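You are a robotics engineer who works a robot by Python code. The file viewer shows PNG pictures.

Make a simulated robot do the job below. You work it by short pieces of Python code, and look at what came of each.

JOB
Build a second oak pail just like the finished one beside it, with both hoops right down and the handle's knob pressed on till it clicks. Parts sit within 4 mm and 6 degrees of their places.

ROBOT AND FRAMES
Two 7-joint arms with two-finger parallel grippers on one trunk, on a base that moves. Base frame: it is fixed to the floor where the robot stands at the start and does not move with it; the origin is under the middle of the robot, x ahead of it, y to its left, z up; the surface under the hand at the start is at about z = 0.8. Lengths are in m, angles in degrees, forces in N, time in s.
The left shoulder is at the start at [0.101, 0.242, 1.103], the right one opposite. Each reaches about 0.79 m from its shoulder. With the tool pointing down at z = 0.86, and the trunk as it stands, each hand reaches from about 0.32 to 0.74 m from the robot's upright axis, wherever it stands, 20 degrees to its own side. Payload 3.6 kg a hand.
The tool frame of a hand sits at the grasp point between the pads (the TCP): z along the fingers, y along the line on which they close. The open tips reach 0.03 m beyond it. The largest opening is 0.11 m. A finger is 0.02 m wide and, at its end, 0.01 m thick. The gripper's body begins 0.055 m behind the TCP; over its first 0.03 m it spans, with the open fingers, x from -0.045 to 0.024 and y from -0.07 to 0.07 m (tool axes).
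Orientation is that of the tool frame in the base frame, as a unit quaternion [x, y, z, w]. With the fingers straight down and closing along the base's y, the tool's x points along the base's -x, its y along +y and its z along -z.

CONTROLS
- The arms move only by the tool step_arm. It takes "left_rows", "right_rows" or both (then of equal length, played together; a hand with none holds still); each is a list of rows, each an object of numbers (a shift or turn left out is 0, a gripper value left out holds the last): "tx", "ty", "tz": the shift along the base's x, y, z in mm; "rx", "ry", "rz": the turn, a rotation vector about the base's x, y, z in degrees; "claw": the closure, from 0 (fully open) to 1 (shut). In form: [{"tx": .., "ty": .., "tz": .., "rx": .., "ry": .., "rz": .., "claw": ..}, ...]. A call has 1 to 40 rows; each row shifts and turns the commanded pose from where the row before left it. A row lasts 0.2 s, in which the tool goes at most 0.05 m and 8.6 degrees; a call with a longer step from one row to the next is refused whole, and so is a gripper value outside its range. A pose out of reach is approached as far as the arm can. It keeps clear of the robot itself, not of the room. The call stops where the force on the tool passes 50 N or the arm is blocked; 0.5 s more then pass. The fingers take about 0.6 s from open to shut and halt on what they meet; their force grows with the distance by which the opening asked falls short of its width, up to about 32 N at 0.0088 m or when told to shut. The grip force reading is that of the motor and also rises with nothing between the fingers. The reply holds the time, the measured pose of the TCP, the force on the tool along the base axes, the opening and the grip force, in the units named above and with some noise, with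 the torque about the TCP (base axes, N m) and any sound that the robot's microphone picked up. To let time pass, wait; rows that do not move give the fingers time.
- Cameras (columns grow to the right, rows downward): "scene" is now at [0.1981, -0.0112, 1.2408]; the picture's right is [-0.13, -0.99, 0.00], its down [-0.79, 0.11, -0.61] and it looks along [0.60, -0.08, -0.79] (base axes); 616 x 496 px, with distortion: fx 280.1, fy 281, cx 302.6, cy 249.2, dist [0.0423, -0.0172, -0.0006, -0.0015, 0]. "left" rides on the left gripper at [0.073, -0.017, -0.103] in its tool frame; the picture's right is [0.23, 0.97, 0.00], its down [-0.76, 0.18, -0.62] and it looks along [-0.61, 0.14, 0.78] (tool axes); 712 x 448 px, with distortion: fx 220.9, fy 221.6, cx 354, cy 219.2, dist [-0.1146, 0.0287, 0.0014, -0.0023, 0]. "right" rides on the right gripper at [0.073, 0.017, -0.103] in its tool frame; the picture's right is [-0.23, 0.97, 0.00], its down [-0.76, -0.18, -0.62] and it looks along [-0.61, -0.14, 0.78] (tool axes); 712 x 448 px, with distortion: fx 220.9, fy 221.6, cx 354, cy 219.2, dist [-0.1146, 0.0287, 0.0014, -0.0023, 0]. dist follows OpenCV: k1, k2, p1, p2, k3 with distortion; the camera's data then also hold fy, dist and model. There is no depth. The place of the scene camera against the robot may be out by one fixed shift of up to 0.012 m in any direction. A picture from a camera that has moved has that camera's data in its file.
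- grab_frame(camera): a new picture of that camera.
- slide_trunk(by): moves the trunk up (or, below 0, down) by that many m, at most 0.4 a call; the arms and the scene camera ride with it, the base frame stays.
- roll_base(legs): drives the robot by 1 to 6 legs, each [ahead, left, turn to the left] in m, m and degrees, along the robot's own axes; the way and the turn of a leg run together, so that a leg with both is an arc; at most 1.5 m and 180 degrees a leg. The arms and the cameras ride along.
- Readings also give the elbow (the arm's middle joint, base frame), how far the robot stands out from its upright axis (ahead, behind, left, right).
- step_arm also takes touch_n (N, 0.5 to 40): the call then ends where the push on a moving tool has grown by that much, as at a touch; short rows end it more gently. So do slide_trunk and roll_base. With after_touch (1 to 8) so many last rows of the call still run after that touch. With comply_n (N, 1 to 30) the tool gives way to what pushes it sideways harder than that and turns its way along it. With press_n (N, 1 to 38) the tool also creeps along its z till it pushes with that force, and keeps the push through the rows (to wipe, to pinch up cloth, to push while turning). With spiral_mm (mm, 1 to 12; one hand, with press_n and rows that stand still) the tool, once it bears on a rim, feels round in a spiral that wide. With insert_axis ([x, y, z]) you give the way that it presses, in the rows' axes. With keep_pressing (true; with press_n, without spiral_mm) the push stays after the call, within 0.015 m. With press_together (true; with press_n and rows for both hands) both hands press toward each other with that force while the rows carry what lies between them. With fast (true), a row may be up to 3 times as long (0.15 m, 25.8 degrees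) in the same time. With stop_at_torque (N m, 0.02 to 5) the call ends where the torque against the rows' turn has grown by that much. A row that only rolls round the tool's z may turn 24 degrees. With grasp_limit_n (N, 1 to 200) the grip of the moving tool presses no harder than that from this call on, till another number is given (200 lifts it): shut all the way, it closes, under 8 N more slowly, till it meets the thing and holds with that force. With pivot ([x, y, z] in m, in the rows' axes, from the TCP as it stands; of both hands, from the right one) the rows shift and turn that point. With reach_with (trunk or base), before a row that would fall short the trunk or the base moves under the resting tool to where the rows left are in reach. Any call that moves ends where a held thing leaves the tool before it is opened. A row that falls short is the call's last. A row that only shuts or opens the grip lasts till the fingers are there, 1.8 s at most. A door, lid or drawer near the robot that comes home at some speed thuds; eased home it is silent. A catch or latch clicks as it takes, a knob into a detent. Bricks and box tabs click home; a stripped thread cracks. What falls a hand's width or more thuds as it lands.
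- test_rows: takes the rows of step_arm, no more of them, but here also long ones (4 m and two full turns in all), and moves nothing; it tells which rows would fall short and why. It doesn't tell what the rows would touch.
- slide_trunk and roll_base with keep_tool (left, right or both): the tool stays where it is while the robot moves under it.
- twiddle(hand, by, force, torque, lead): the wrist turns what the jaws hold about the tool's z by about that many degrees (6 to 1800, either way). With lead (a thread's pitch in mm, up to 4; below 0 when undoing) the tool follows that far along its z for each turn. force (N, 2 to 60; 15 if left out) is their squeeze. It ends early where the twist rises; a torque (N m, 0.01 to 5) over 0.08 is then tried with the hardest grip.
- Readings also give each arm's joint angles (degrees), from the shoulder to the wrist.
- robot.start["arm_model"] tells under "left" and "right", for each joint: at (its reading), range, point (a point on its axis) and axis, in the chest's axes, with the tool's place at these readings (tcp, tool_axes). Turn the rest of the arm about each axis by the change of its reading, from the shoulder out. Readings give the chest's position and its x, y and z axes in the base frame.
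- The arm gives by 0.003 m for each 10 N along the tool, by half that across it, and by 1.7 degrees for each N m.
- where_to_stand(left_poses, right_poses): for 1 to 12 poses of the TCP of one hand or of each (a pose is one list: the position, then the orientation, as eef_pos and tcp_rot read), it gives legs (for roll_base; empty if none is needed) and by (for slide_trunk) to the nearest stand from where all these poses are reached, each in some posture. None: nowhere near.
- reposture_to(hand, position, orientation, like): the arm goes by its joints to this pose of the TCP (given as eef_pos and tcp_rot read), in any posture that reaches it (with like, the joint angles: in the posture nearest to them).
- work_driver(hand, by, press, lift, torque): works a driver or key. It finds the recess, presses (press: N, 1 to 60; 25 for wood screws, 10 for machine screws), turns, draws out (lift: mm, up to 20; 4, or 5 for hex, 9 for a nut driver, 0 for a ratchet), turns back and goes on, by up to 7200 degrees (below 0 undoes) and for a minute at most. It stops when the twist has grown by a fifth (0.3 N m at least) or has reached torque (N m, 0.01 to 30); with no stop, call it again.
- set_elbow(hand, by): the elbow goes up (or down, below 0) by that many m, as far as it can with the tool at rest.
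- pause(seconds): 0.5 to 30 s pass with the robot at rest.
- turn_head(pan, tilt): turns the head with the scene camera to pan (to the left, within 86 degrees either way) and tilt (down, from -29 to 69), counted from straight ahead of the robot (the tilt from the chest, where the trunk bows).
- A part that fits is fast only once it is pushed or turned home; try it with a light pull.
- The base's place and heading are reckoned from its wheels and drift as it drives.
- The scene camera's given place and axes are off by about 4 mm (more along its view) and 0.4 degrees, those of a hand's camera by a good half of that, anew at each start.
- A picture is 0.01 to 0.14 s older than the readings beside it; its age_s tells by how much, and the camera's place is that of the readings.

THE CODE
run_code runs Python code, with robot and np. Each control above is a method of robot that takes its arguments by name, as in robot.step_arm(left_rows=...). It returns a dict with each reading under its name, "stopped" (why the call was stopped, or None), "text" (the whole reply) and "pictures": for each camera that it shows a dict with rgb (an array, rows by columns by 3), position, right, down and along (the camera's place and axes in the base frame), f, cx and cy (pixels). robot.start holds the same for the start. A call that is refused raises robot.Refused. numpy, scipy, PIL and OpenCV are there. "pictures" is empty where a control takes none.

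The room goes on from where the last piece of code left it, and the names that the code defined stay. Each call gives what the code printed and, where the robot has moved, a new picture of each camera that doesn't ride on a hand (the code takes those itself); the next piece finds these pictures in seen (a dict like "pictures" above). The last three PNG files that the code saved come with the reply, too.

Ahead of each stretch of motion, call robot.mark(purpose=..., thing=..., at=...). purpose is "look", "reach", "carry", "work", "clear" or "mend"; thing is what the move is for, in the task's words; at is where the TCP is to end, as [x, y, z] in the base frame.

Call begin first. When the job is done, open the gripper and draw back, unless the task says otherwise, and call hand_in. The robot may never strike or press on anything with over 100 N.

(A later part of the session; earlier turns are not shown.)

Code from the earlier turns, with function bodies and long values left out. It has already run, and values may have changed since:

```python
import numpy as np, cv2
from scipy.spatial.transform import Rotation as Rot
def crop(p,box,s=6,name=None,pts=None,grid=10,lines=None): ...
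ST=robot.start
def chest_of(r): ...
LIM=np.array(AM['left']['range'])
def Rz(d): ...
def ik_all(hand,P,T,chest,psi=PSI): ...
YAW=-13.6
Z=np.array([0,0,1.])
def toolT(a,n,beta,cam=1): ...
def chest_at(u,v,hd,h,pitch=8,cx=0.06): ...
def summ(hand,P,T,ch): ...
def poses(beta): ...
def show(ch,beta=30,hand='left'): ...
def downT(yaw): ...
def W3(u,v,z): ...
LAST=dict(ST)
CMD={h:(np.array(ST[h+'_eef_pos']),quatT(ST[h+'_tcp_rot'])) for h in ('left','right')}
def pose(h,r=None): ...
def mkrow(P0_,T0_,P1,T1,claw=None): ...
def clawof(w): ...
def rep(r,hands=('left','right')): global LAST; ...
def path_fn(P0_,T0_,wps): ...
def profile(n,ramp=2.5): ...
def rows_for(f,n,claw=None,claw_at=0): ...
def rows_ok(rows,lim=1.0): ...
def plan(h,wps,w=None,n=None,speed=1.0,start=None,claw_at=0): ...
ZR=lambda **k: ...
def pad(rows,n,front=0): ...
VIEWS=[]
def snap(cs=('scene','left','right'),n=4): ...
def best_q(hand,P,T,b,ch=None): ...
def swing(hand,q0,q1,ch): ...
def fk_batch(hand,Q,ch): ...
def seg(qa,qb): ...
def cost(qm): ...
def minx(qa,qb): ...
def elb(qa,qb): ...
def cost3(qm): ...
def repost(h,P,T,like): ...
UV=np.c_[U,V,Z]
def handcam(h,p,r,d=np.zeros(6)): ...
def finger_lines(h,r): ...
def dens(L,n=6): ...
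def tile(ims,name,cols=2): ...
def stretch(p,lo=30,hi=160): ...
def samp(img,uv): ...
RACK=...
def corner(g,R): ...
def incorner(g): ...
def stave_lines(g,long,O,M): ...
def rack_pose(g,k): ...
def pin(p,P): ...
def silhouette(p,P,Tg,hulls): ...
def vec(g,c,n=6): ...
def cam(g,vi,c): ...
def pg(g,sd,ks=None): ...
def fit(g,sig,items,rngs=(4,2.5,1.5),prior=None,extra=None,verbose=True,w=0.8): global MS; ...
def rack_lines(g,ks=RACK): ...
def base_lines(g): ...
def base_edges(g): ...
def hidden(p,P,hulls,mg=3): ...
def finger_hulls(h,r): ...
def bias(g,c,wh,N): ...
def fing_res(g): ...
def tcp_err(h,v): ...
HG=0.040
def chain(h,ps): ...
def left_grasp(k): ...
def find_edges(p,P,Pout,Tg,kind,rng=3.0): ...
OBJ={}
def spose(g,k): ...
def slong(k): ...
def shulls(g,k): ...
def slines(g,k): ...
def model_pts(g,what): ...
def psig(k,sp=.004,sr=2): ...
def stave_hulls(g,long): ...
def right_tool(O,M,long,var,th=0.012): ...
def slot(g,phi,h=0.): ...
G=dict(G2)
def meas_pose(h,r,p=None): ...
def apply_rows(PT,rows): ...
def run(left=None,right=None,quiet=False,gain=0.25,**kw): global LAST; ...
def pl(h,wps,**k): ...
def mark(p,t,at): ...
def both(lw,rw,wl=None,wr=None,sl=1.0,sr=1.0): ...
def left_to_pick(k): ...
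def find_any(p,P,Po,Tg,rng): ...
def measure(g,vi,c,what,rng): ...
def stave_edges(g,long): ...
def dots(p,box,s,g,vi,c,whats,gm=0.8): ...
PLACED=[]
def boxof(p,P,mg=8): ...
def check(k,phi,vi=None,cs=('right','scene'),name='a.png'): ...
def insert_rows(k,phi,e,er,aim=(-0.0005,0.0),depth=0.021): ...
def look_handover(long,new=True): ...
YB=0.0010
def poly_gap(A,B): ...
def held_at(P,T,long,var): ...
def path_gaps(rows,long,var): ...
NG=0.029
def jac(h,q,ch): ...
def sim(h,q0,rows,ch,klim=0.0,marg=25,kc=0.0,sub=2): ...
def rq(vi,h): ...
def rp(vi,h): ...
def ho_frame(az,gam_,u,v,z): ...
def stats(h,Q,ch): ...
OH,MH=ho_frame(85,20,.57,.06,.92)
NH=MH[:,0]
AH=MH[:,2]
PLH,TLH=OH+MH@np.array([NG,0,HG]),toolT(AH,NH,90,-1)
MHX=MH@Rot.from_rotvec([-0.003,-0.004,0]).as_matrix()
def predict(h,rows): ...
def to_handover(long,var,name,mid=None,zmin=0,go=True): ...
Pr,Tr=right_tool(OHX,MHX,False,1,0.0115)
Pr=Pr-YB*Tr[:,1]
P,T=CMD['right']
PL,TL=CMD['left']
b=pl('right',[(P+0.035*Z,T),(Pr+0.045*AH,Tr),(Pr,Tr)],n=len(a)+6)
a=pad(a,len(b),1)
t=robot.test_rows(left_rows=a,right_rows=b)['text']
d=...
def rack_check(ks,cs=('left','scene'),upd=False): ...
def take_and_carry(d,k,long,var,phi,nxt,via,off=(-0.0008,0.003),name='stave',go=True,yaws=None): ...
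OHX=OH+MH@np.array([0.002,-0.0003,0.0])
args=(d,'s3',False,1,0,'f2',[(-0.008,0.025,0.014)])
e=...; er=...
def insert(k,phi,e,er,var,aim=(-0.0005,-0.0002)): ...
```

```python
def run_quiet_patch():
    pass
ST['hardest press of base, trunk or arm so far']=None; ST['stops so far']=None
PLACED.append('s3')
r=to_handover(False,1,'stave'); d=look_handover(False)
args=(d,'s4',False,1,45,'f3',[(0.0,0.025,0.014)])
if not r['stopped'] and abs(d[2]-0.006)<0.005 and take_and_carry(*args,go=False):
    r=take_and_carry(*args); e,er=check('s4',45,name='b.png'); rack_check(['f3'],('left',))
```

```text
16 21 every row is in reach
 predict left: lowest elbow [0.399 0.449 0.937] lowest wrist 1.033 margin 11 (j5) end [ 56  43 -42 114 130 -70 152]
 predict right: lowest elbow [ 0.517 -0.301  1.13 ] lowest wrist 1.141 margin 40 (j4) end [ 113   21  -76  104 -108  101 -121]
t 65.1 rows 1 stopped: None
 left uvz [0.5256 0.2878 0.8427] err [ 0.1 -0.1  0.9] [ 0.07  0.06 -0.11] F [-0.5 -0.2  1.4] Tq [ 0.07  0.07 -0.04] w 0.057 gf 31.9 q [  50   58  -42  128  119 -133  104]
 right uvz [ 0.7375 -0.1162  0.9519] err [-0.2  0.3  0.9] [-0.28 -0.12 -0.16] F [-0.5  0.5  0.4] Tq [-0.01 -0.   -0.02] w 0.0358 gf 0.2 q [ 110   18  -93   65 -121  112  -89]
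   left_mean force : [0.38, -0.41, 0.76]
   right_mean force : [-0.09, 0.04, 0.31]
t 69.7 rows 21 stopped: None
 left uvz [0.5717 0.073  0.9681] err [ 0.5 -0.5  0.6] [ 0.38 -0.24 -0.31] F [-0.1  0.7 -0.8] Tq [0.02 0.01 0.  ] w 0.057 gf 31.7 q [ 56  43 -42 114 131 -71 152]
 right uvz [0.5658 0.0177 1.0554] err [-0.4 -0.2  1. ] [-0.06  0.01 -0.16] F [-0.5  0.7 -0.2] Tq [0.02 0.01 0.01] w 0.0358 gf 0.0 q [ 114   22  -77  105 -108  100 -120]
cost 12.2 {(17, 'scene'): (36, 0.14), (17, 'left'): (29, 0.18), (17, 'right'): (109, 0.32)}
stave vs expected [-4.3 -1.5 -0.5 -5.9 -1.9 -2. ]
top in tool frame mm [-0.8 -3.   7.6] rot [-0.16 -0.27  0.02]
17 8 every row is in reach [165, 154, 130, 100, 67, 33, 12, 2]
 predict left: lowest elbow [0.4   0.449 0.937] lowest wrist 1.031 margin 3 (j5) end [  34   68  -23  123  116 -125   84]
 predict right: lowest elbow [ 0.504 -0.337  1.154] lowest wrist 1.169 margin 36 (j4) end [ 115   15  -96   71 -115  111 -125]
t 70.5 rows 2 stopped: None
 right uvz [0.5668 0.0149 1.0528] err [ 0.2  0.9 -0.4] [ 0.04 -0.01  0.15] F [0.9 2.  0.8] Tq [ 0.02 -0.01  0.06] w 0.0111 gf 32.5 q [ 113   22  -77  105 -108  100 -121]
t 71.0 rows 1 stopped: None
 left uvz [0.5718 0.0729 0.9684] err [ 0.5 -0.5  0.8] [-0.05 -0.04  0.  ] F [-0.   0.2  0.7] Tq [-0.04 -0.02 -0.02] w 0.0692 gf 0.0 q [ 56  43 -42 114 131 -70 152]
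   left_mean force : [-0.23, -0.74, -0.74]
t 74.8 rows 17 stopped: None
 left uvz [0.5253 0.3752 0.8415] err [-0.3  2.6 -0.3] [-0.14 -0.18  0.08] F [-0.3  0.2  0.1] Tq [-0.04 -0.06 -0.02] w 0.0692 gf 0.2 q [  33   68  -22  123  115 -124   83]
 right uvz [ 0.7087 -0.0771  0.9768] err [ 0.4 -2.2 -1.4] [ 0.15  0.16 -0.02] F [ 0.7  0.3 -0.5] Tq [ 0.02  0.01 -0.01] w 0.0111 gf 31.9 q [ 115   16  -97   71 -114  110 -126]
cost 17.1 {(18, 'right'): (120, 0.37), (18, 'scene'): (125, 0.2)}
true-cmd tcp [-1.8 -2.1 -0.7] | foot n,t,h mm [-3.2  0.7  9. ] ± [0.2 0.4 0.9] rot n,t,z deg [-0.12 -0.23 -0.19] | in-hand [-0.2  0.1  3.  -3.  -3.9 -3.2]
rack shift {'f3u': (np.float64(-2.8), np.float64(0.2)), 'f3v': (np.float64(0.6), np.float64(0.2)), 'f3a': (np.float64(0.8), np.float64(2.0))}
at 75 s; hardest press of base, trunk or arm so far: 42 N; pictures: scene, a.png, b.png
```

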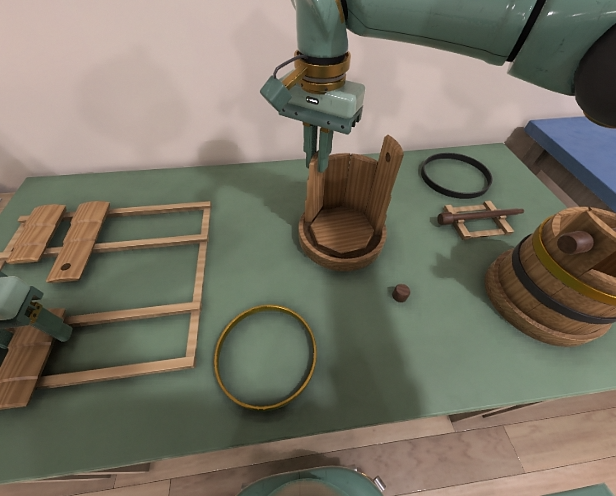

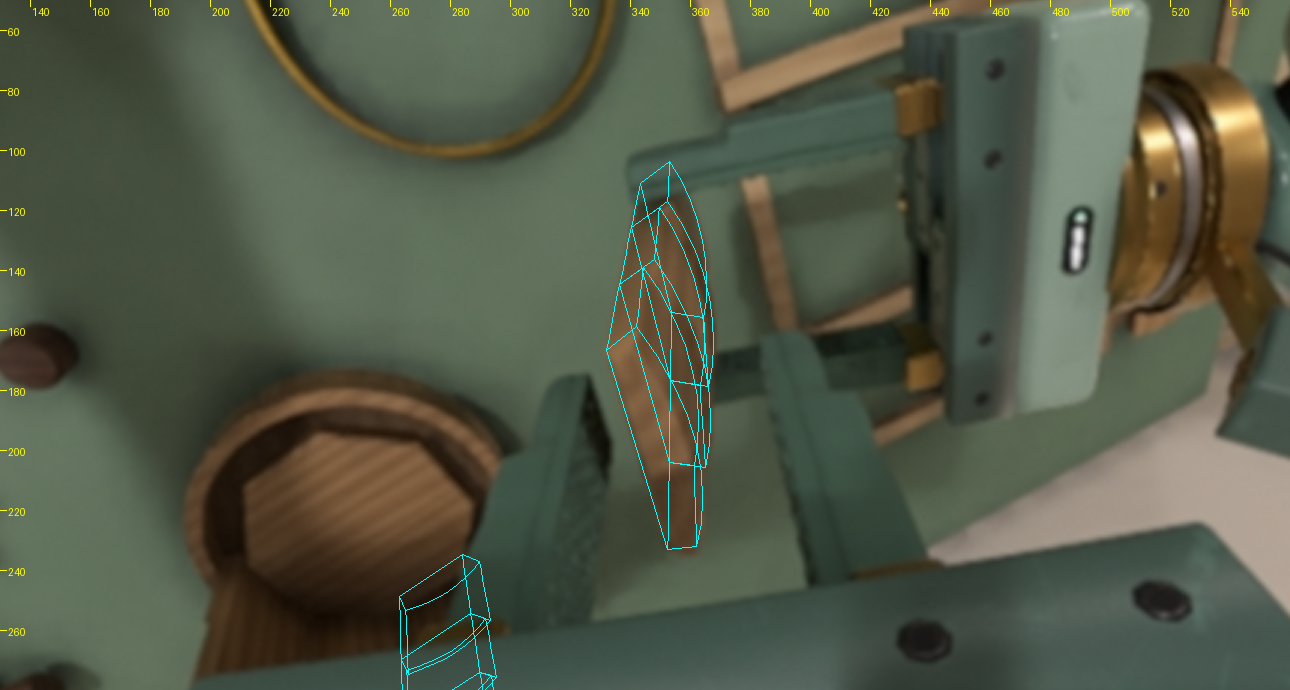

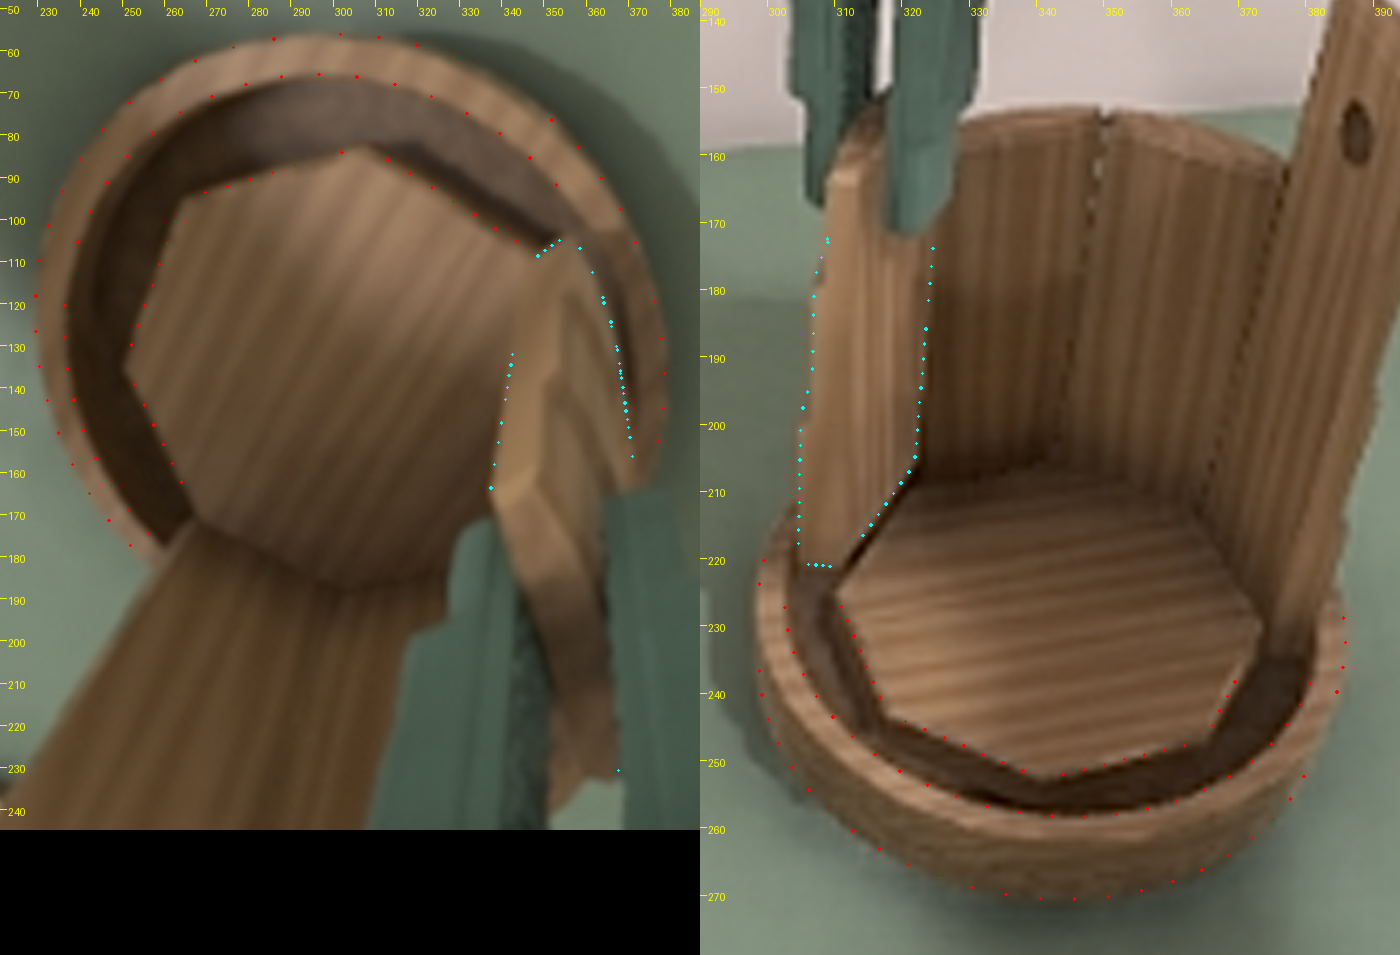

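```python
dep=insert('s4',45,e,er,1,aim=(-0.0012,-0.0006))
OHX=OH+MH@np.array([0.0,-0.0008,0.0])
ch=chest_of(LAST)
for var in (1,-1):
  Pr,Tr=right_tool(OHX,MHX,False,var,0.0115); P,T=CMD['right']
  wr=[(P+0.034*Z,T)]+([] if var==1 else [((P+Pr)/2+0.06*Z,downT(YAW+70))])+[(Pr+0.042*AH,Tr),(Pr,Tr)]
  rows=pl('right',wr); Q=sim('right',LAST['right_joint angles'],rows,ch); print('var',var,'to ho',len(rows),stats('right',Q,ch),np.round(Q[-1]))
  for phi in (-135,180,135):
    Ps,Ts=right_tool(*slot(G,phi,-0.018),False,var,0.0115)
    ws=[(Ps+0.04*Z,Ts),(Ps,Ts)]
    if var==1 and phi!=135: ws=[((Ps+Pr)/2+0.02*Z,downT(YAW+60))]+ws
    rows=plan('right',ws,start=(Pr,Tr)); Q2=sim('right',Q[-1],rows,ch); print('   ',phi,len(rows),stats('right',Q2,ch),np.round(Q2[-1]),fk_batch('right',Q2[-1],ch)[2][0]@UV)
```

```text
t 78.0 rows 14 stopped: stopped in row 14 (right hand): the force on the tool changed by as much as was asked; the commanded pose now lies on the row's line, as far along as the tool got
 right uvz [ 0.7118 -0.0744  0.9522] err [ 0.6 -0.   5.2] [-0.24  0.09 -0.19] F [-0.2 -0.4  1.1] Tq [ 0.03  0.08 -0.01] w 0.0111 gf 32.2 q [ 113   15  -97   70 -114  108 -124]
   stopped in row 14 (right hand) : the force on the tool changed by as much as was asked; the commanded pose now lies on the row's line, as far along as the tool got
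went down 25.6, foot at -18.1
cost 14.0 {(19, 'right'): (96, 0.35), (19, 'scene'): (100, 0.23)}
true-cmd tcp [ 0.3 -0.9 -0.7] | foot n,t,h mm [ -0.4   0.8 -19.8] ± [0.4 0.9 1.4] rot n,t,z deg [ 0.16  0.35 -0.04] | in-hand [-1.6  0.3 -0.1 -0.3  2.2 -3.9]
var 1 to ho 10 (1.142, 38, 2) [ 114.   22.  -78.  104. -106.   99. -120.]
    -135 28 (1.08, 26, 5) [  97.   39.  -74.  101. -138.  129.   51.] [ 0.4706 -0.4097  1.0802]
    180 34 (1.05, 14, 5) [  91.   33.  -66.  106. -150.  141.   96.] [ 0.4843 -0.3816  1.0504]
    135 11 (1.143, -26, 7) [ 117.   27. -100.   99. -110.  102. -195.] [ 0.4968 -0.3494  1.1631]
var -1 to ho 22 (1.089, 33, 5) [  99.   16.  -59.  104. -131.  123.   50.]
    -135 21 (1.089, 33, 5) [ 112.   40.  -94.  101. -119.  111. -119.] [ 0.466  -0.4135  1.136 ]
    180 16 (1.089, 33, 5) [ 109.   36.  -88.  106. -122.  114.  -67.] [ 0.4801 -0.3944  1.1241]
    135 11 (1.089, 33, 5) [ 106.   27.  -85.   99. -127.  118.  -22.] [ 0.5031 -0.3507  1.1126]
at 78 s; hardest press of base, trunk or arm so far: 42 N; pictures: scene, b.png
```

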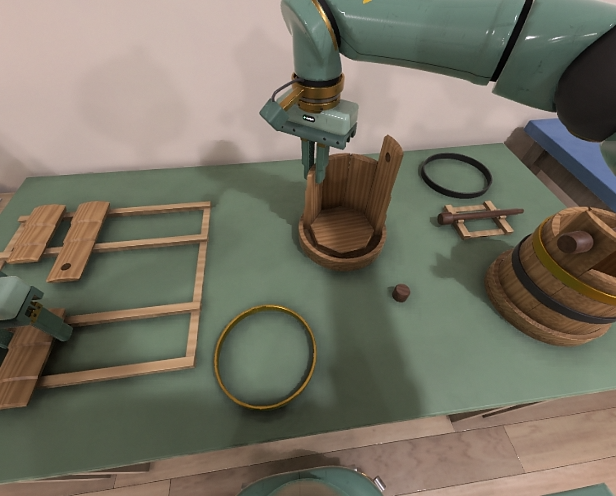

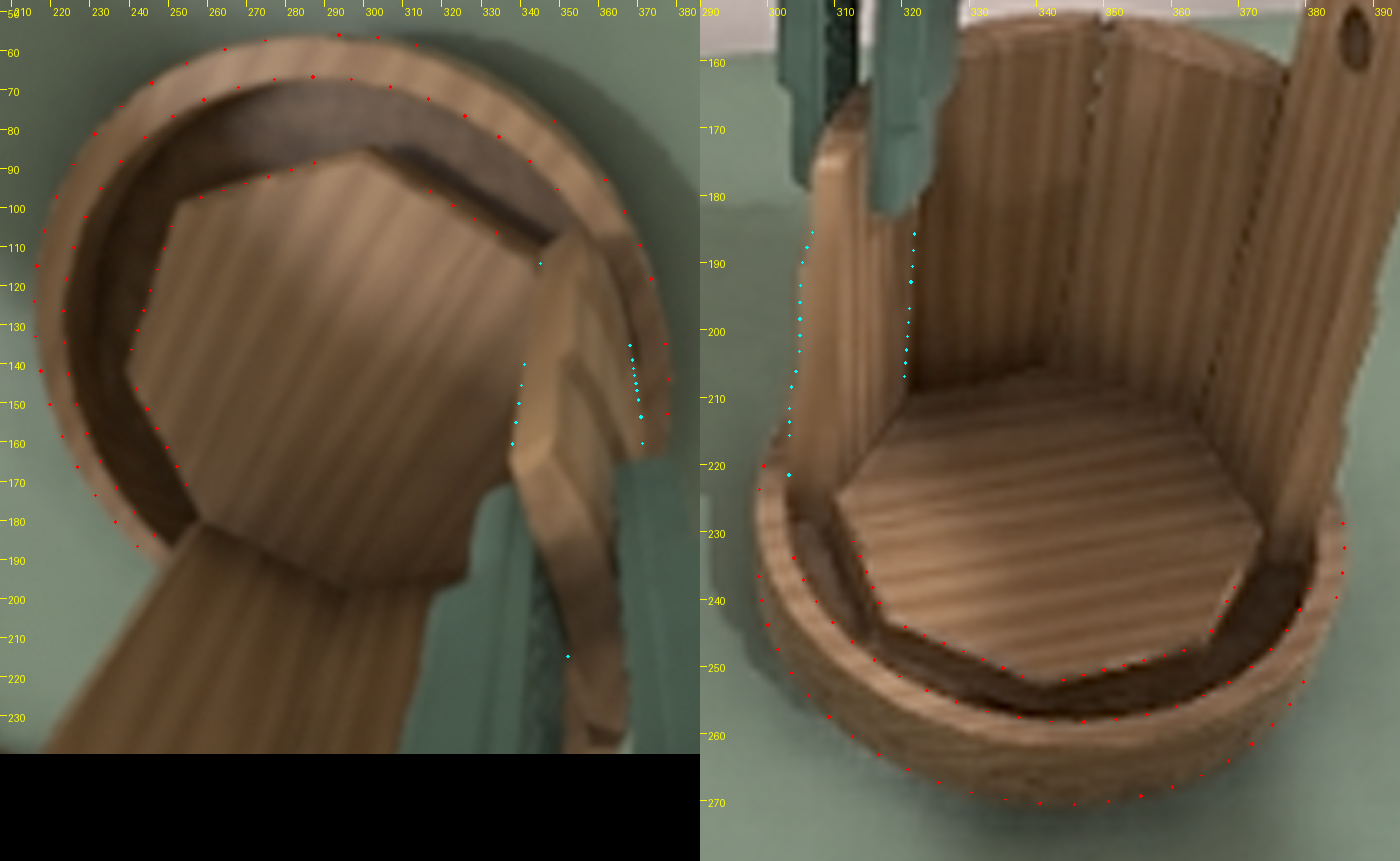

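```python
PLACED.append('s4')
def predict(h,rows):
    ch=chest_of(LAST); Q=sim(h,LAST[h+'_joint angles'],rows,ch,0.3,15); P,T,E,W=fk_batch(h,Q,ch); i=E[:,2].argmin(); mg=np.minimum(Q-LIM[:,0],LIM[:,1]-Q)
    print(f' predict {h}: lowest elbow {np.round(E[i]@UV,3)} lowest wrist {W[:,2].min():.3f} margin {mg.min():.0f} (j{mg.min(0).argmin()+1}) end {np.round(Q[-1]).astype(int)}')
    return min(E[:,2].min(),W[:,2].min())
def to_handover(long,var,name,mid=None,zmin=0,go=True,elbow=0):
    Pr,Tr=right_tool(OHX,MHX,long,var,0.0115); Pr=Pr-YB*Tr[:,1]
    P,T=CMD['right']; PL,TL=CMD['left']; up=P+0.034*Z; up[2]=max(up[2],zmin)
    wl=[(PL+0.035*Z,TL),(PLH,TLH)]; wr=[(up,T)]+(mid or [])+[(Pr+0.042*AH,Tr),(Pr,Tr)]
    def mk():
        a=pl('left',wl); b=pl('right',wr)
        if len(b)<len(a)+5: b=pl('right',wr,n=len(a)+5)
        return a,b
    def tst(lim):
        a,b=mk(); t=robot.test_rows(left_rows=pad(a,len(b)),right_rows=b)['text']; print(len(a),len(b),t)
        return (predict('left',a)>0.905)&(predict('right',b)>lim)&('every' in t)
    ok=tst(1.09-elbow)
    if not go: return ok
    assert ok
    mark('clear','stave',up)
    r=run([ZR(claw=1)],[ZR(claw=clawof(0.036))]); assert 0.054<r['left_grip_width']<0.060
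    if elbow:
        rep(robot.set_elbow(hand='right',by=elbow),('right',)); assert tst(1.09)
    mark('carry',name,PLH)
    return run(*mk())
Pr,Tr=right_tool(OHX,MHX,False,-1,0.0115); P,T=CMD['right']
print(Rot.from_matrix(Tr@T.T).as_rotvec(degrees=True))
r=to_handover(False,-1,'stave',elbow=0.05); d=look_handover(False)
args=(d,'s5',False,-1,-135,'f4',[(0.0,-0.025,0.014)],(-0.0003,-0.003))
print(take_and_carry(*args,go=False))
```

```text
[  15.0992   22.2684 -146.9464]
16 22 every row is in reach
 predict left: lowest elbow [0.397 0.45  0.936] lowest wrist 1.031 margin 4 (j5) end [ 56  43 -42 114 130 -70 152]
 predict right: lowest elbow [ 0.519 -0.303  1.104] lowest wrist 1.142 margin 37 (j2) end [ 102   18  -63  104 -125  118   52]
t 79.0 rows 1 stopped: None
 left uvz [0.5253 0.3755 0.8409] err [-0.2  2.3 -0.8] [-0.25  0.04  0.09] F [-0.8  0.4  0.2] Tq [-0.03 -0.01 -0.01] w 0.0572 gf 32.1 q [  33   68  -22  123  116 -124   83]
 right uvz [ 0.7113 -0.0742  0.9517] err [ 0.1  0.2 -0.5] [-0.25  0.11 -0.19] F [ 0.  -0.1  0.9] Tq [-0.02  0.01 -0.01] w 0.0361 gf 0.1 q [ 112   15  -97   70 -114  108 -124]
   left_mean force : [0.05, -0.04, -0.19]
   right_mean force : [-0.08, -0.09, 0.31]
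t 80.1 stopped: None
right P [ 0.6728 -0.2392  0.9514] uv [ 0.7102 -0.0743] F [0.2, 0.5, 0.2] Tq [-0.01, 0.02, -0.02] w 0.0361 gf 0.2 q [123.4, 12.1, -116.5, 70.4, -91.1, 92.7, -121.2]
16 22 every row is in reach
 predict left: lowest elbow [0.396 0.451 0.937] lowest wrist 1.032 margin 4 (j5) end [ 56  43 -42 114 131 -70 152]
 predict right: lowest elbow [ 0.509 -0.274  1.193] lowest wrist 1.141 margin 28 (j1) end [ 138   21 -106  105  -75   71   60]
t 85.0 rows 22 stopped: None
 left uvz [0.571  0.0759 0.9656] err [-0.2  2.4 -1.9] [0.16 0.14 0.4 ] F [-0.5  0.1 -0.6] Tq [ 0.03 -0.02 -0.03] w 0.0572 gf 32.2 q [ 55  43 -40 114 130 -71 153]
 right uvz [0.5671 0.0187 1.0536] err [ 0.4  0.9 -0.8] [ 0.07  0.09 -0.07] F [-0.2  0.3  0. ] Tq [-0.01  0.02 -0.03] w 0.0361 gf 0.1 q [ 139   21 -107  104  -74   71   60]
cost 16.7 {(20, 'scene'): (40, 0.44), (20, 'left'): (38, 0.16), (20, 'right'): (68, 0.29)}
stave vs expected [ 2.   0.2 -2.3  9.4 -1.3  0.6]
top in tool frame mm [ 1.1 -0.8  9.2] rot [ 0.03 -0.43 -0.16]
17 21 left hand would fall short: row 7, 8 (row 7: joint 5 at its end (1 is at the shoulder); short by 0.008 m and 2.0 degrees; another posture of the arm reaches the last pose; with reach_with the robot looks for a place from which the rows are in reach) [112, 107, 102, 100, 98, 97, 97, 97, 98, 98, 99, 100, 93, 84, 75, 66, 55, 42, 29, 13, 2]
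 predict left: lowest elbow [0.396 0.449 0.933] lowest wrist 1.030 margin -2 (j5) end [  26   84  -21  113  113 -101   57]
 predict right: lowest elbow [ 0.448 -0.395  1.228] lowest wrist 1.168 margin 26 (j3) end [ 135   36 -121  101  -93   90 -115]
False
at 85 s; hardest press of base, trunk or arm so far: 42 N; pictures: scene, a.png
```

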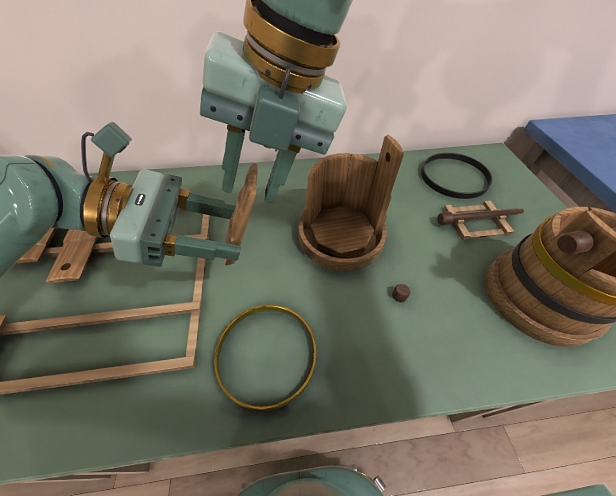

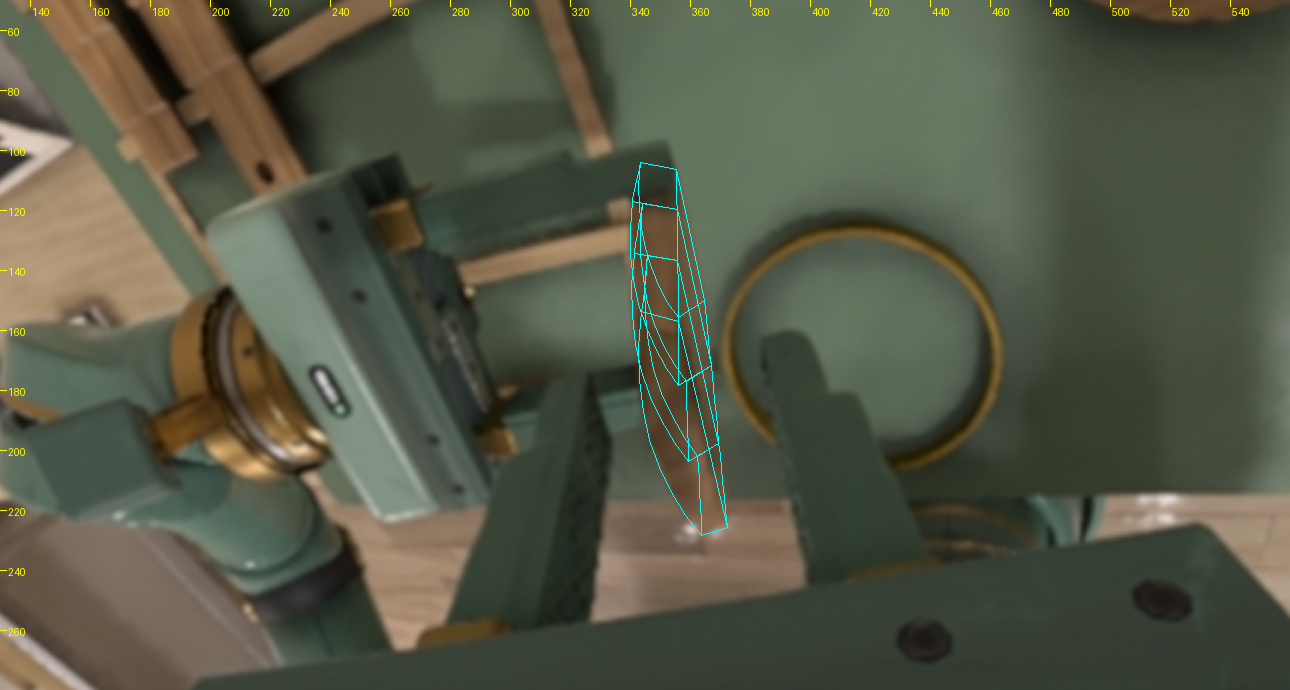

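```python
def ik_near(h,P,T,qref,mg=8):
    o,m=ik_all(h,P,T,chest_of(LAST)); c=np.linalg.norm(o-np.array(qref),axis=2)+1e3*(m<mg); i=np.unravel_index(c.argmin(),c.shape); return o[i]
def jvia(h,A,B,fr=(0.33,0.67)):
    qa=ik_near(h,*A,LAST[h+'_joint angles']); qb=ik_near(h,*B,qa)
    P,T,E,W=fk_batch(h,[qa+(qb-qa)*f for f in fr],chest_of(LAST))
    return [((P[i]+A[0]+(B[0]-A[0])*f)/2,T[i]) for i,f in enumerate(fr)]
def left_to_pick(k):
    Pg,Tg=left_grasp(k); P,T=CMD['left']; A=(P+0.035*NH,T); B=(Pg+0.045*Z,Tg)
    return [A]+jvia('left',A,B)+[B,(Pg,Tg)]
import inspect
def to_handover(long,var,name,mid=None,zmin=0,go=True,elbow=0):
    Pr,Tr=right_tool(OHX,MHX,long,var,0.0115); Pr=Pr-YB*Tr[:,1]
    P,T=CMD['right']; PL,TL=CMD['left']; up=P+0.034*Z; up[2]=max(up[2],zmin)
    A=(PL+0.035*Z,TL); wl=[A]+jvia('left',A,(PLH,TLH))+[(PLH,TLH)]; wr=[(up,T)]+(mid or [])+[(Pr+0.042*AH,Tr),(Pr,Tr)]
    def mk():
        a=pl('left',wl); b=pl('right',wr)
        if len(b)<len(a)+5: b=pl('right',wr,n=len(a)+5)
        return a,b
    a,b=mk(); t=robot.test_rows(left_rows=pad(a,len(b)),right_rows=b)['text']; print(len(a),len(b),t)
    ok=(predict('left',a)>0.905)&(predict('right',b)>1.09)&('every' in t)
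    if not go: return ok
    assert ok
    mark('clear','stave',up)
    r=run([ZR(claw=1)],[ZR(claw=clawof(0.036))]); assert 0.054<r['left_grip_width']<0.060
    mark('carry',name,PLH)
    return run(*mk())
def take_and_carry(d,k,long,var,phi,nxt,via,off=(-0.0008,0.003),name='stave',go=True,yaws=None):
    P,T=CMD['right']; sh=T@np.array([d[0],d[1]-YB,d[2]-0.006])*0.8; assert np.linalg.norm(sh)<0.008
    keep=dict(CMD)
    if go:
        mark('reach',name,P+sh)
        r=run(right=[mkrow(P,T,P+sh,T,1),ZR(claw=1)]); assert 0.008<r['right_grip_width']<0.014
    else: CMD['right']=(P+sh,T)
    Os,Ms=slot(G,phi,0.007); Ps,Ts=right_tool(Os+Ms@np.array([off[0],off[1],0]),Ms,long,var,0.0115); Ps=Ps-YB*Ts[:,1]; P,T=CMD['right']
    b=pl('right',[(P-0.02*NH,T)]+[(Ps+Ms@np.array(w),Rz(0 if yaws is None else yaws[i])@Ts) for i,w in enumerate(via)]+[(Ps,Ts)]); a=pl('left',left_to_pick(nxt) if isinstance(nxt,str) else nxt)
    if not go:
        gp=path_gaps(b,long,var); n=max(len(a),len(b)); t=robot.test_rows(left_rows=pad(a,n),right_rows=pad(b,n))['text']; print(len(a),len(b),t,gp)
        ok=(predict('left',a)>0.905)&(predict('right',b)>1.09); CMD.update(keep); return 'every' in t and min(gp)>=2 and ok
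    mark('carry',name,Ps-0.024*Z)
    run(left=[ZR(claw=clawof(0.069))]); r=run(a,b); snap(); OBJ[k]=(long,)+held_at(*CMD['right'],long,var)
    return r
G['f4u']-=0.0015
args=(d,'s5',False,-1,-135,'f4',[(0.0,-0.025,0.014)],(-0.0003,-0.004))
if take_and_carry(*args,go=False):
    r=take_and_carry(*args); e,er=check('s5',-135,name='b.png'); rack_check(['f4'],('left',))
```

```text
17 21 every row is in reach [113, 107, 103, 100, 98, 97, 97, 97, 98, 99, 99, 100, 93, 85, 76, 67, 55, 43, 30, 14, 3]
 predict left: lowest elbow [0.396 0.449 0.933] lowest wrist 1.030 margin 19 (j7) end [ 30  85 -26 114 113 -99  56]
 predict right: lowest elbow [ 0.447 -0.395  1.229] lowest wrist 1.170 margin 27 (j3) end [ 136   36 -120  102  -93   91 -115]
t 85.4 rows 2 stopped: None
 right uvz [0.5682 0.0208 1.0534] err [0.3 0.6 1.1] [ 0.03  0.09 -0.03] F [-1.  -1.1  0.6] Tq [-0.01  0.02  0.07] w 0.0109 gf 31.5 q [ 138   20 -107  104  -74   71   60]
t 86.1 rows 1 stopped: None
 left uvz [0.572  0.0754 0.966 ] err [ 0.9  1.2 -1. ] [0.13 0.24 0.17] F [ 0.  -0.1 -0.1] Tq [ 0.02 -0.01  0.01] w 0.0692 gf 0.0 q [ 55  43 -40 114 130 -71 153]
   left_mean force : [0.3, 0.31, -0.67]
t 90.9 rows 21 stopped: None
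 left uvz [0.5233 0.4589 0.8408] err [-1.5  1.  -0.6] [ 0.16 -0.02 -0.01] F [-0.   0.1  0. ] Tq [ 0.    0.   -0.03] w 0.0692 gf 0.1 q [ 32  86 -29 114 112 -99  57]
 right uvz [ 0.6316 -0.178   0.9781] err [ 0.5  0.3 -0. ] [-0.02  0.01 -0.07] F [0.3 0.5 0.3] Tq [0.01 0.   0.01] w 0.0108 gf 32.2 q [ 135   36 -120  101  -93   90 -115]
cost 12.5 {(21, 'right'): (89, 0.32), (21, 'scene'): (104, 0.22)}
true-cmd tcp [ 0.2  1.5 -0.7] | foot n,t,h mm [ 0.9 -1.9  6.9] ± [0.2 0.5 1.2] rot n,t,z deg [ 0.53 -0.08  0.3 ] | in-hand [ 1.1  0.6  0.6  9.3 -1.3  5.5]
rack shift {'f4u': (np.float64(-1.8), np.float64(0.2)), 'f4v': (np.float64(1.4), np.float64(0.2)), 'f4a': (np.float64(-0.3), np.float64(2.1))}
at 91 s; hardest press of base, trunk or arm so far: 42 N; pictures: scene, b.png
```

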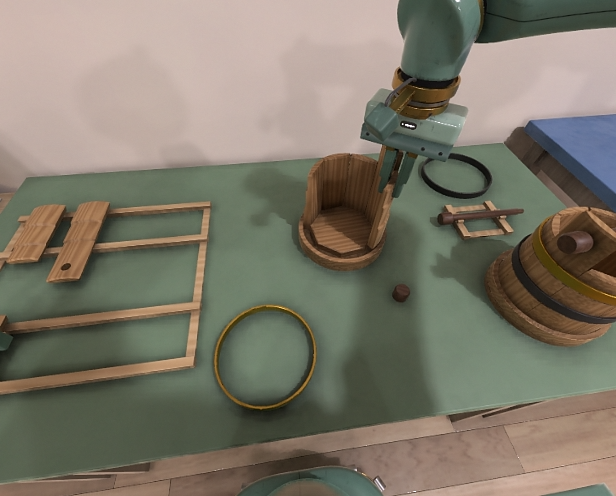

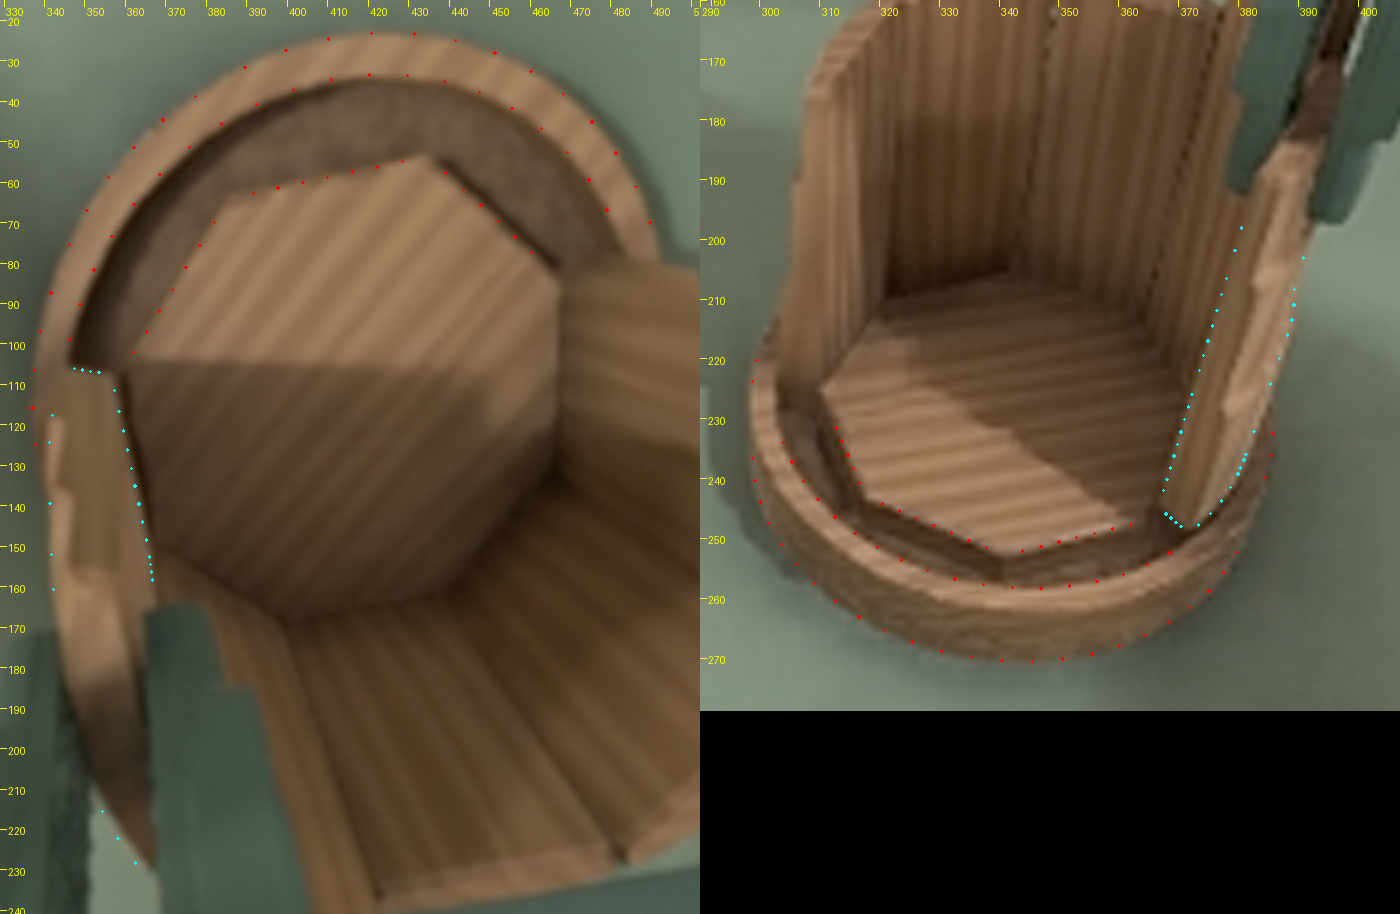

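```python
dep=insert('s5',-135,e,er,-1,aim=(-0.0008,0.0002))
print(to_handover(False,-1,'stave',go=False))
```

```text
t 93.8 rows 14 stopped: stopped in row 12 (right hand): the force on the tool changed by as much as was asked; the commanded pose now lies on the row's line, as far along as the tool got
 right uvz [ 0.6345 -0.1795  0.9538] err [-0.4 -0.5  5.9] [0.22 0.09 0.15] F [-0.5  1.4  2. ] Tq [ 0.06 -0.01  0.01] w 0.0108 gf 31.6 q [ 132   36 -121  101  -94   88 -114]
   stopped in row 12 (right hand) : the force on the tool changed by as much as was asked; the commanded pose now lies on the row's line, as far along as the tool got
went down 24.4, foot at -17.4
cost 9.1 {(22, 'right'): (75, 0.27), (22, 'scene'): (87, 0.22)}
true-cmd tcp [ 1.   1.3 -0.5] | foot n,t,h mm [ -0.5  -1.8 -19.2] ± [0.4 1.  1.5] rot n,t,z deg [-0.31 -0.06 -0.03] | in-hand [ 0.7 -1.3 -1.4  3.9 -2.3  4.9]
17 22 every row is in reach
 predict left: lowest elbow [0.398 0.449 0.934] lowest wrist 1.031 margin 19 (j7) end [ 55  43 -41 114 130 -71 153]
 predict right: lowest elbow [ 0.455 -0.395  1.214] lowest wrist 1.143 margin 25 (j1) end [ 141   20 -110  105  -71   68   59]
True
at 94 s; hardest press of base, trunk or arm so far: 42 N; pictures: scene, b.png
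```

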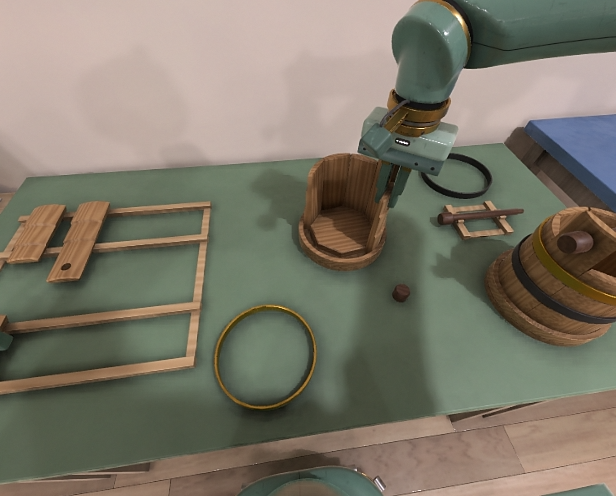

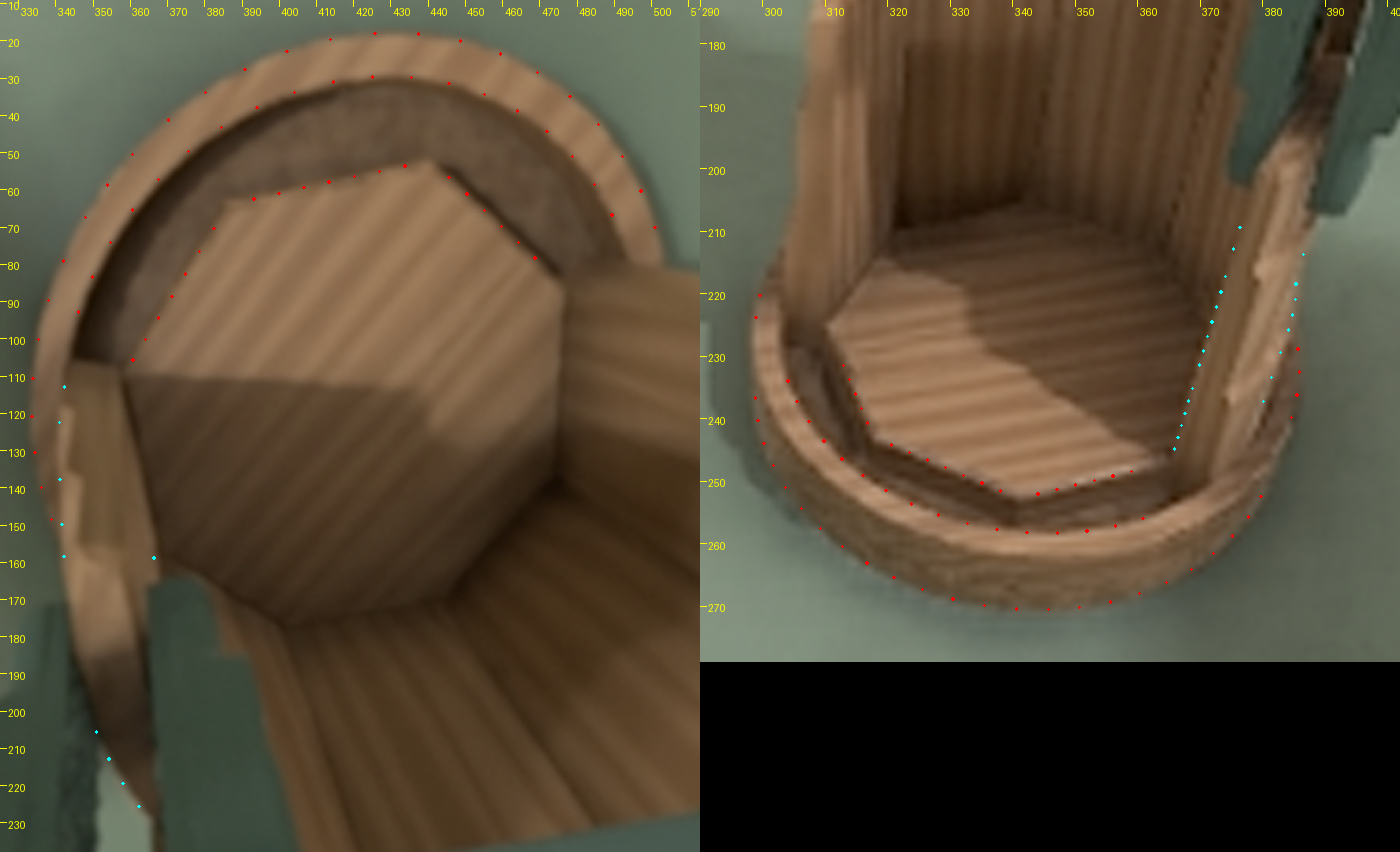

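```python
measure_3=measure
def measure(g,vi,c,what,rng):
    if what=='base' or what in RACK or c!='right': return measure_3(g,vi,c,what,rng)
    ok,uv,n=measure_3(g,vi,c,what,rng); g2=dict(g); g2['zb']=0.7; ok2,_,_=measure_3(g2,vi,c,what,rng); ok[-8:]=ok2[-8:]
    return ok,uv,n
PLACED.append('s5'); check('s5',-135,name='b.png')
r=to_handover(False,-1,'stave'); d=look_handover(False)
args=(d,'s6',False,-1,180,'b4',[(0.003,-0.025,0.014)],(-0.0008,-0.004))
if not r['stopped'] and abs(d[2]-0.006)<0.005 and take_and_carry(*args,go=False):
    r=take_and_carry(*args); e,er=check('s6',180,name='b.png'); rack_check(['b4'],('left',))
```

```text
cost 10.5 {(22, 'right'): (82, 0.29), (22, 'scene'): (86, 0.23)}
true-cmd tcp [ 1.   1.3 -0.6] | foot n,t,h mm [ -0.   -0.8 -19.3] ± [0.4 0.5 1.5] rot n,t,z deg [ 0.03 -0.39  0.34] | in-hand [ 0.5  1.1 -0.   5.9 -5.8  6.5]
17 22 every row is in reach
 predict left: lowest elbow [0.398 0.449 0.934] lowest wrist 1.031 margin 19 (j7) end [ 55  43 -41 114 130 -71 153]
 predict right: lowest elbow [ 0.455 -0.395  1.214] lowest wrist 1.143 margin 25 (j1) end [ 141   20 -110  105  -71   68   59]
t 95.2 rows 1 stopped: None
 left uvz [0.5232 0.4585 0.8407] err [-1.2  0.4 -0.5] [ 0.04  0.06 -0.01] F [0.1 0.3 2.2] Tq [ 0.06  0.04 -0.01] w 0.0571 gf 32.4 q [ 32  86 -29 114 113 -99  57]
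 right uvz [ 0.6346 -0.1795  0.9536] err [-0.3 -0.4 -0.1] [0.16 0.11 0.15] F [0.  0.3 0. ] Tq [ 0.03 -0.    0.  ] w 0.0359 gf 0.1 q [ 132   36 -121  101  -94   88 -114]
   left_mean force : [-0.02, -0.01, 0.19]
   right_mean force : [-0.09, -0.15, 0.25]
t 100.1 rows 22 stopped: None
 left uvz [0.5705 0.0729 0.9688] err [-0.7 -0.7  1.3] [ 0.22  0.02 -0.13] F [ 0.8 -0.7 -0.7] Tq [0.06 0.04 0.  ] w 0.0571 gf 31.7 q [ 56  43 -41 114 130 -70 153]
 right uvz [0.5663 0.0167 1.0532] err [-0.4 -1.1 -1.1] [-0.27 -0.03  0.4 ] F [ 0.8  0.7 -0.8] Tq [-0.01 -0.02 -0.01] w 0.0359 gf 0.1 q [ 140   20 -109  104  -72   69   59]
cost 16.3 {(23, 'scene'): (40, 0.47), (23, 'left'): (39, 0.14), (23, 'right'): (71, 0.34)}
stave vs expected [-0.4  0.9 -0.8  3.  -0.7 -1.7]
top in tool frame mm [0.4 0.3 7.2] rot [ 0.41 -0.12  0.47]
18 16 every row is in reach [113, 108, 104, 101, 99, 98, 96, 95, 90, 82, 72, 61, 48, 32, 14, 3]
 predict left: lowest elbow [0.399 0.448 0.938] lowest wrist 1.034 margin 19 (j7) end [  84   32  -45   34   91 -115   32]
 predict right: lowest elbow [ 0.455 -0.369  1.246] lowest wrist 1.168 margin 26 (j3) end [ 137   30 -121  105  -89   85  -61]
t 100.5 rows 2 stopped: None
 right uvz [0.5677 0.0176 1.0529] err [ 0.7 -0.7 -0.5] [-0.24  0.17  0.17] F [ 0.1 -1.6 -0.1] Tq [-0.04  0.03 -0.04] w 0.0109 gf 31.8 q [ 140   20 -109  104  -72   69   59]
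t 101.2 rows 1 stopped: None
 left uvz [0.5705 0.073  0.9683] err [-0.5 -0.3  0.5] [-0.09 -0.01  0.06] F [ 0.1 -0.7  0.9] Tq [-0.01  0.02  0.01] w 0.0691 gf 0.0 q [ 56  43 -41 114 130 -70 152]
   left_mean force : [0.25, 0.47, -0.29]
t 105.3 rows 18 stopped: None
 left uvz [0.7702 0.4576 0.8424] err [1.3 2.5 0.7] [0.01 0.07 0.21] F [-0.5  0.3 -0.1] Tq [ 0.01 -0.02  0.  ] w 0.0691 gf 0.1 q [  85   32  -44   32   90 -115   31]
 right uvz [ 0.608  -0.1334  0.9792] err [-0.2  0.3  1.1] [ 0.2   0.07 -0.01] F [ 0.2  0.6 -0.5] Tq [-0.02  0.01 -0.01] w 0.0108 gf 32.1 q [ 138   30 -122  105  -88   85  -61]
cost 12.9 {(24, 'right'): (75, 0.33), (24, 'scene'): (99, 0.23)}
true-cmd tcp [0.  1.1 1.3] | foot n,t,h mm [ 0.5 -2.6  9.6] ± [0.2 0.3 0.8] rot n,t,z deg [ 0.05 -0.3   0.48] | in-hand [ 1.3  0.5  1.   1.7 -5.1  8.4]
rack shift {'b4u': (np.float64(2.1), np.float64(0.2)), 'b4v': (np.float64(2.2), np.float64(0.2)), 'b4a': (np.float64(-1.5), np.float64(2.8))}
at 105 s; hardest press of base, trunk or arm so far: 42 N; pictures: scene, a.png, b.png
```

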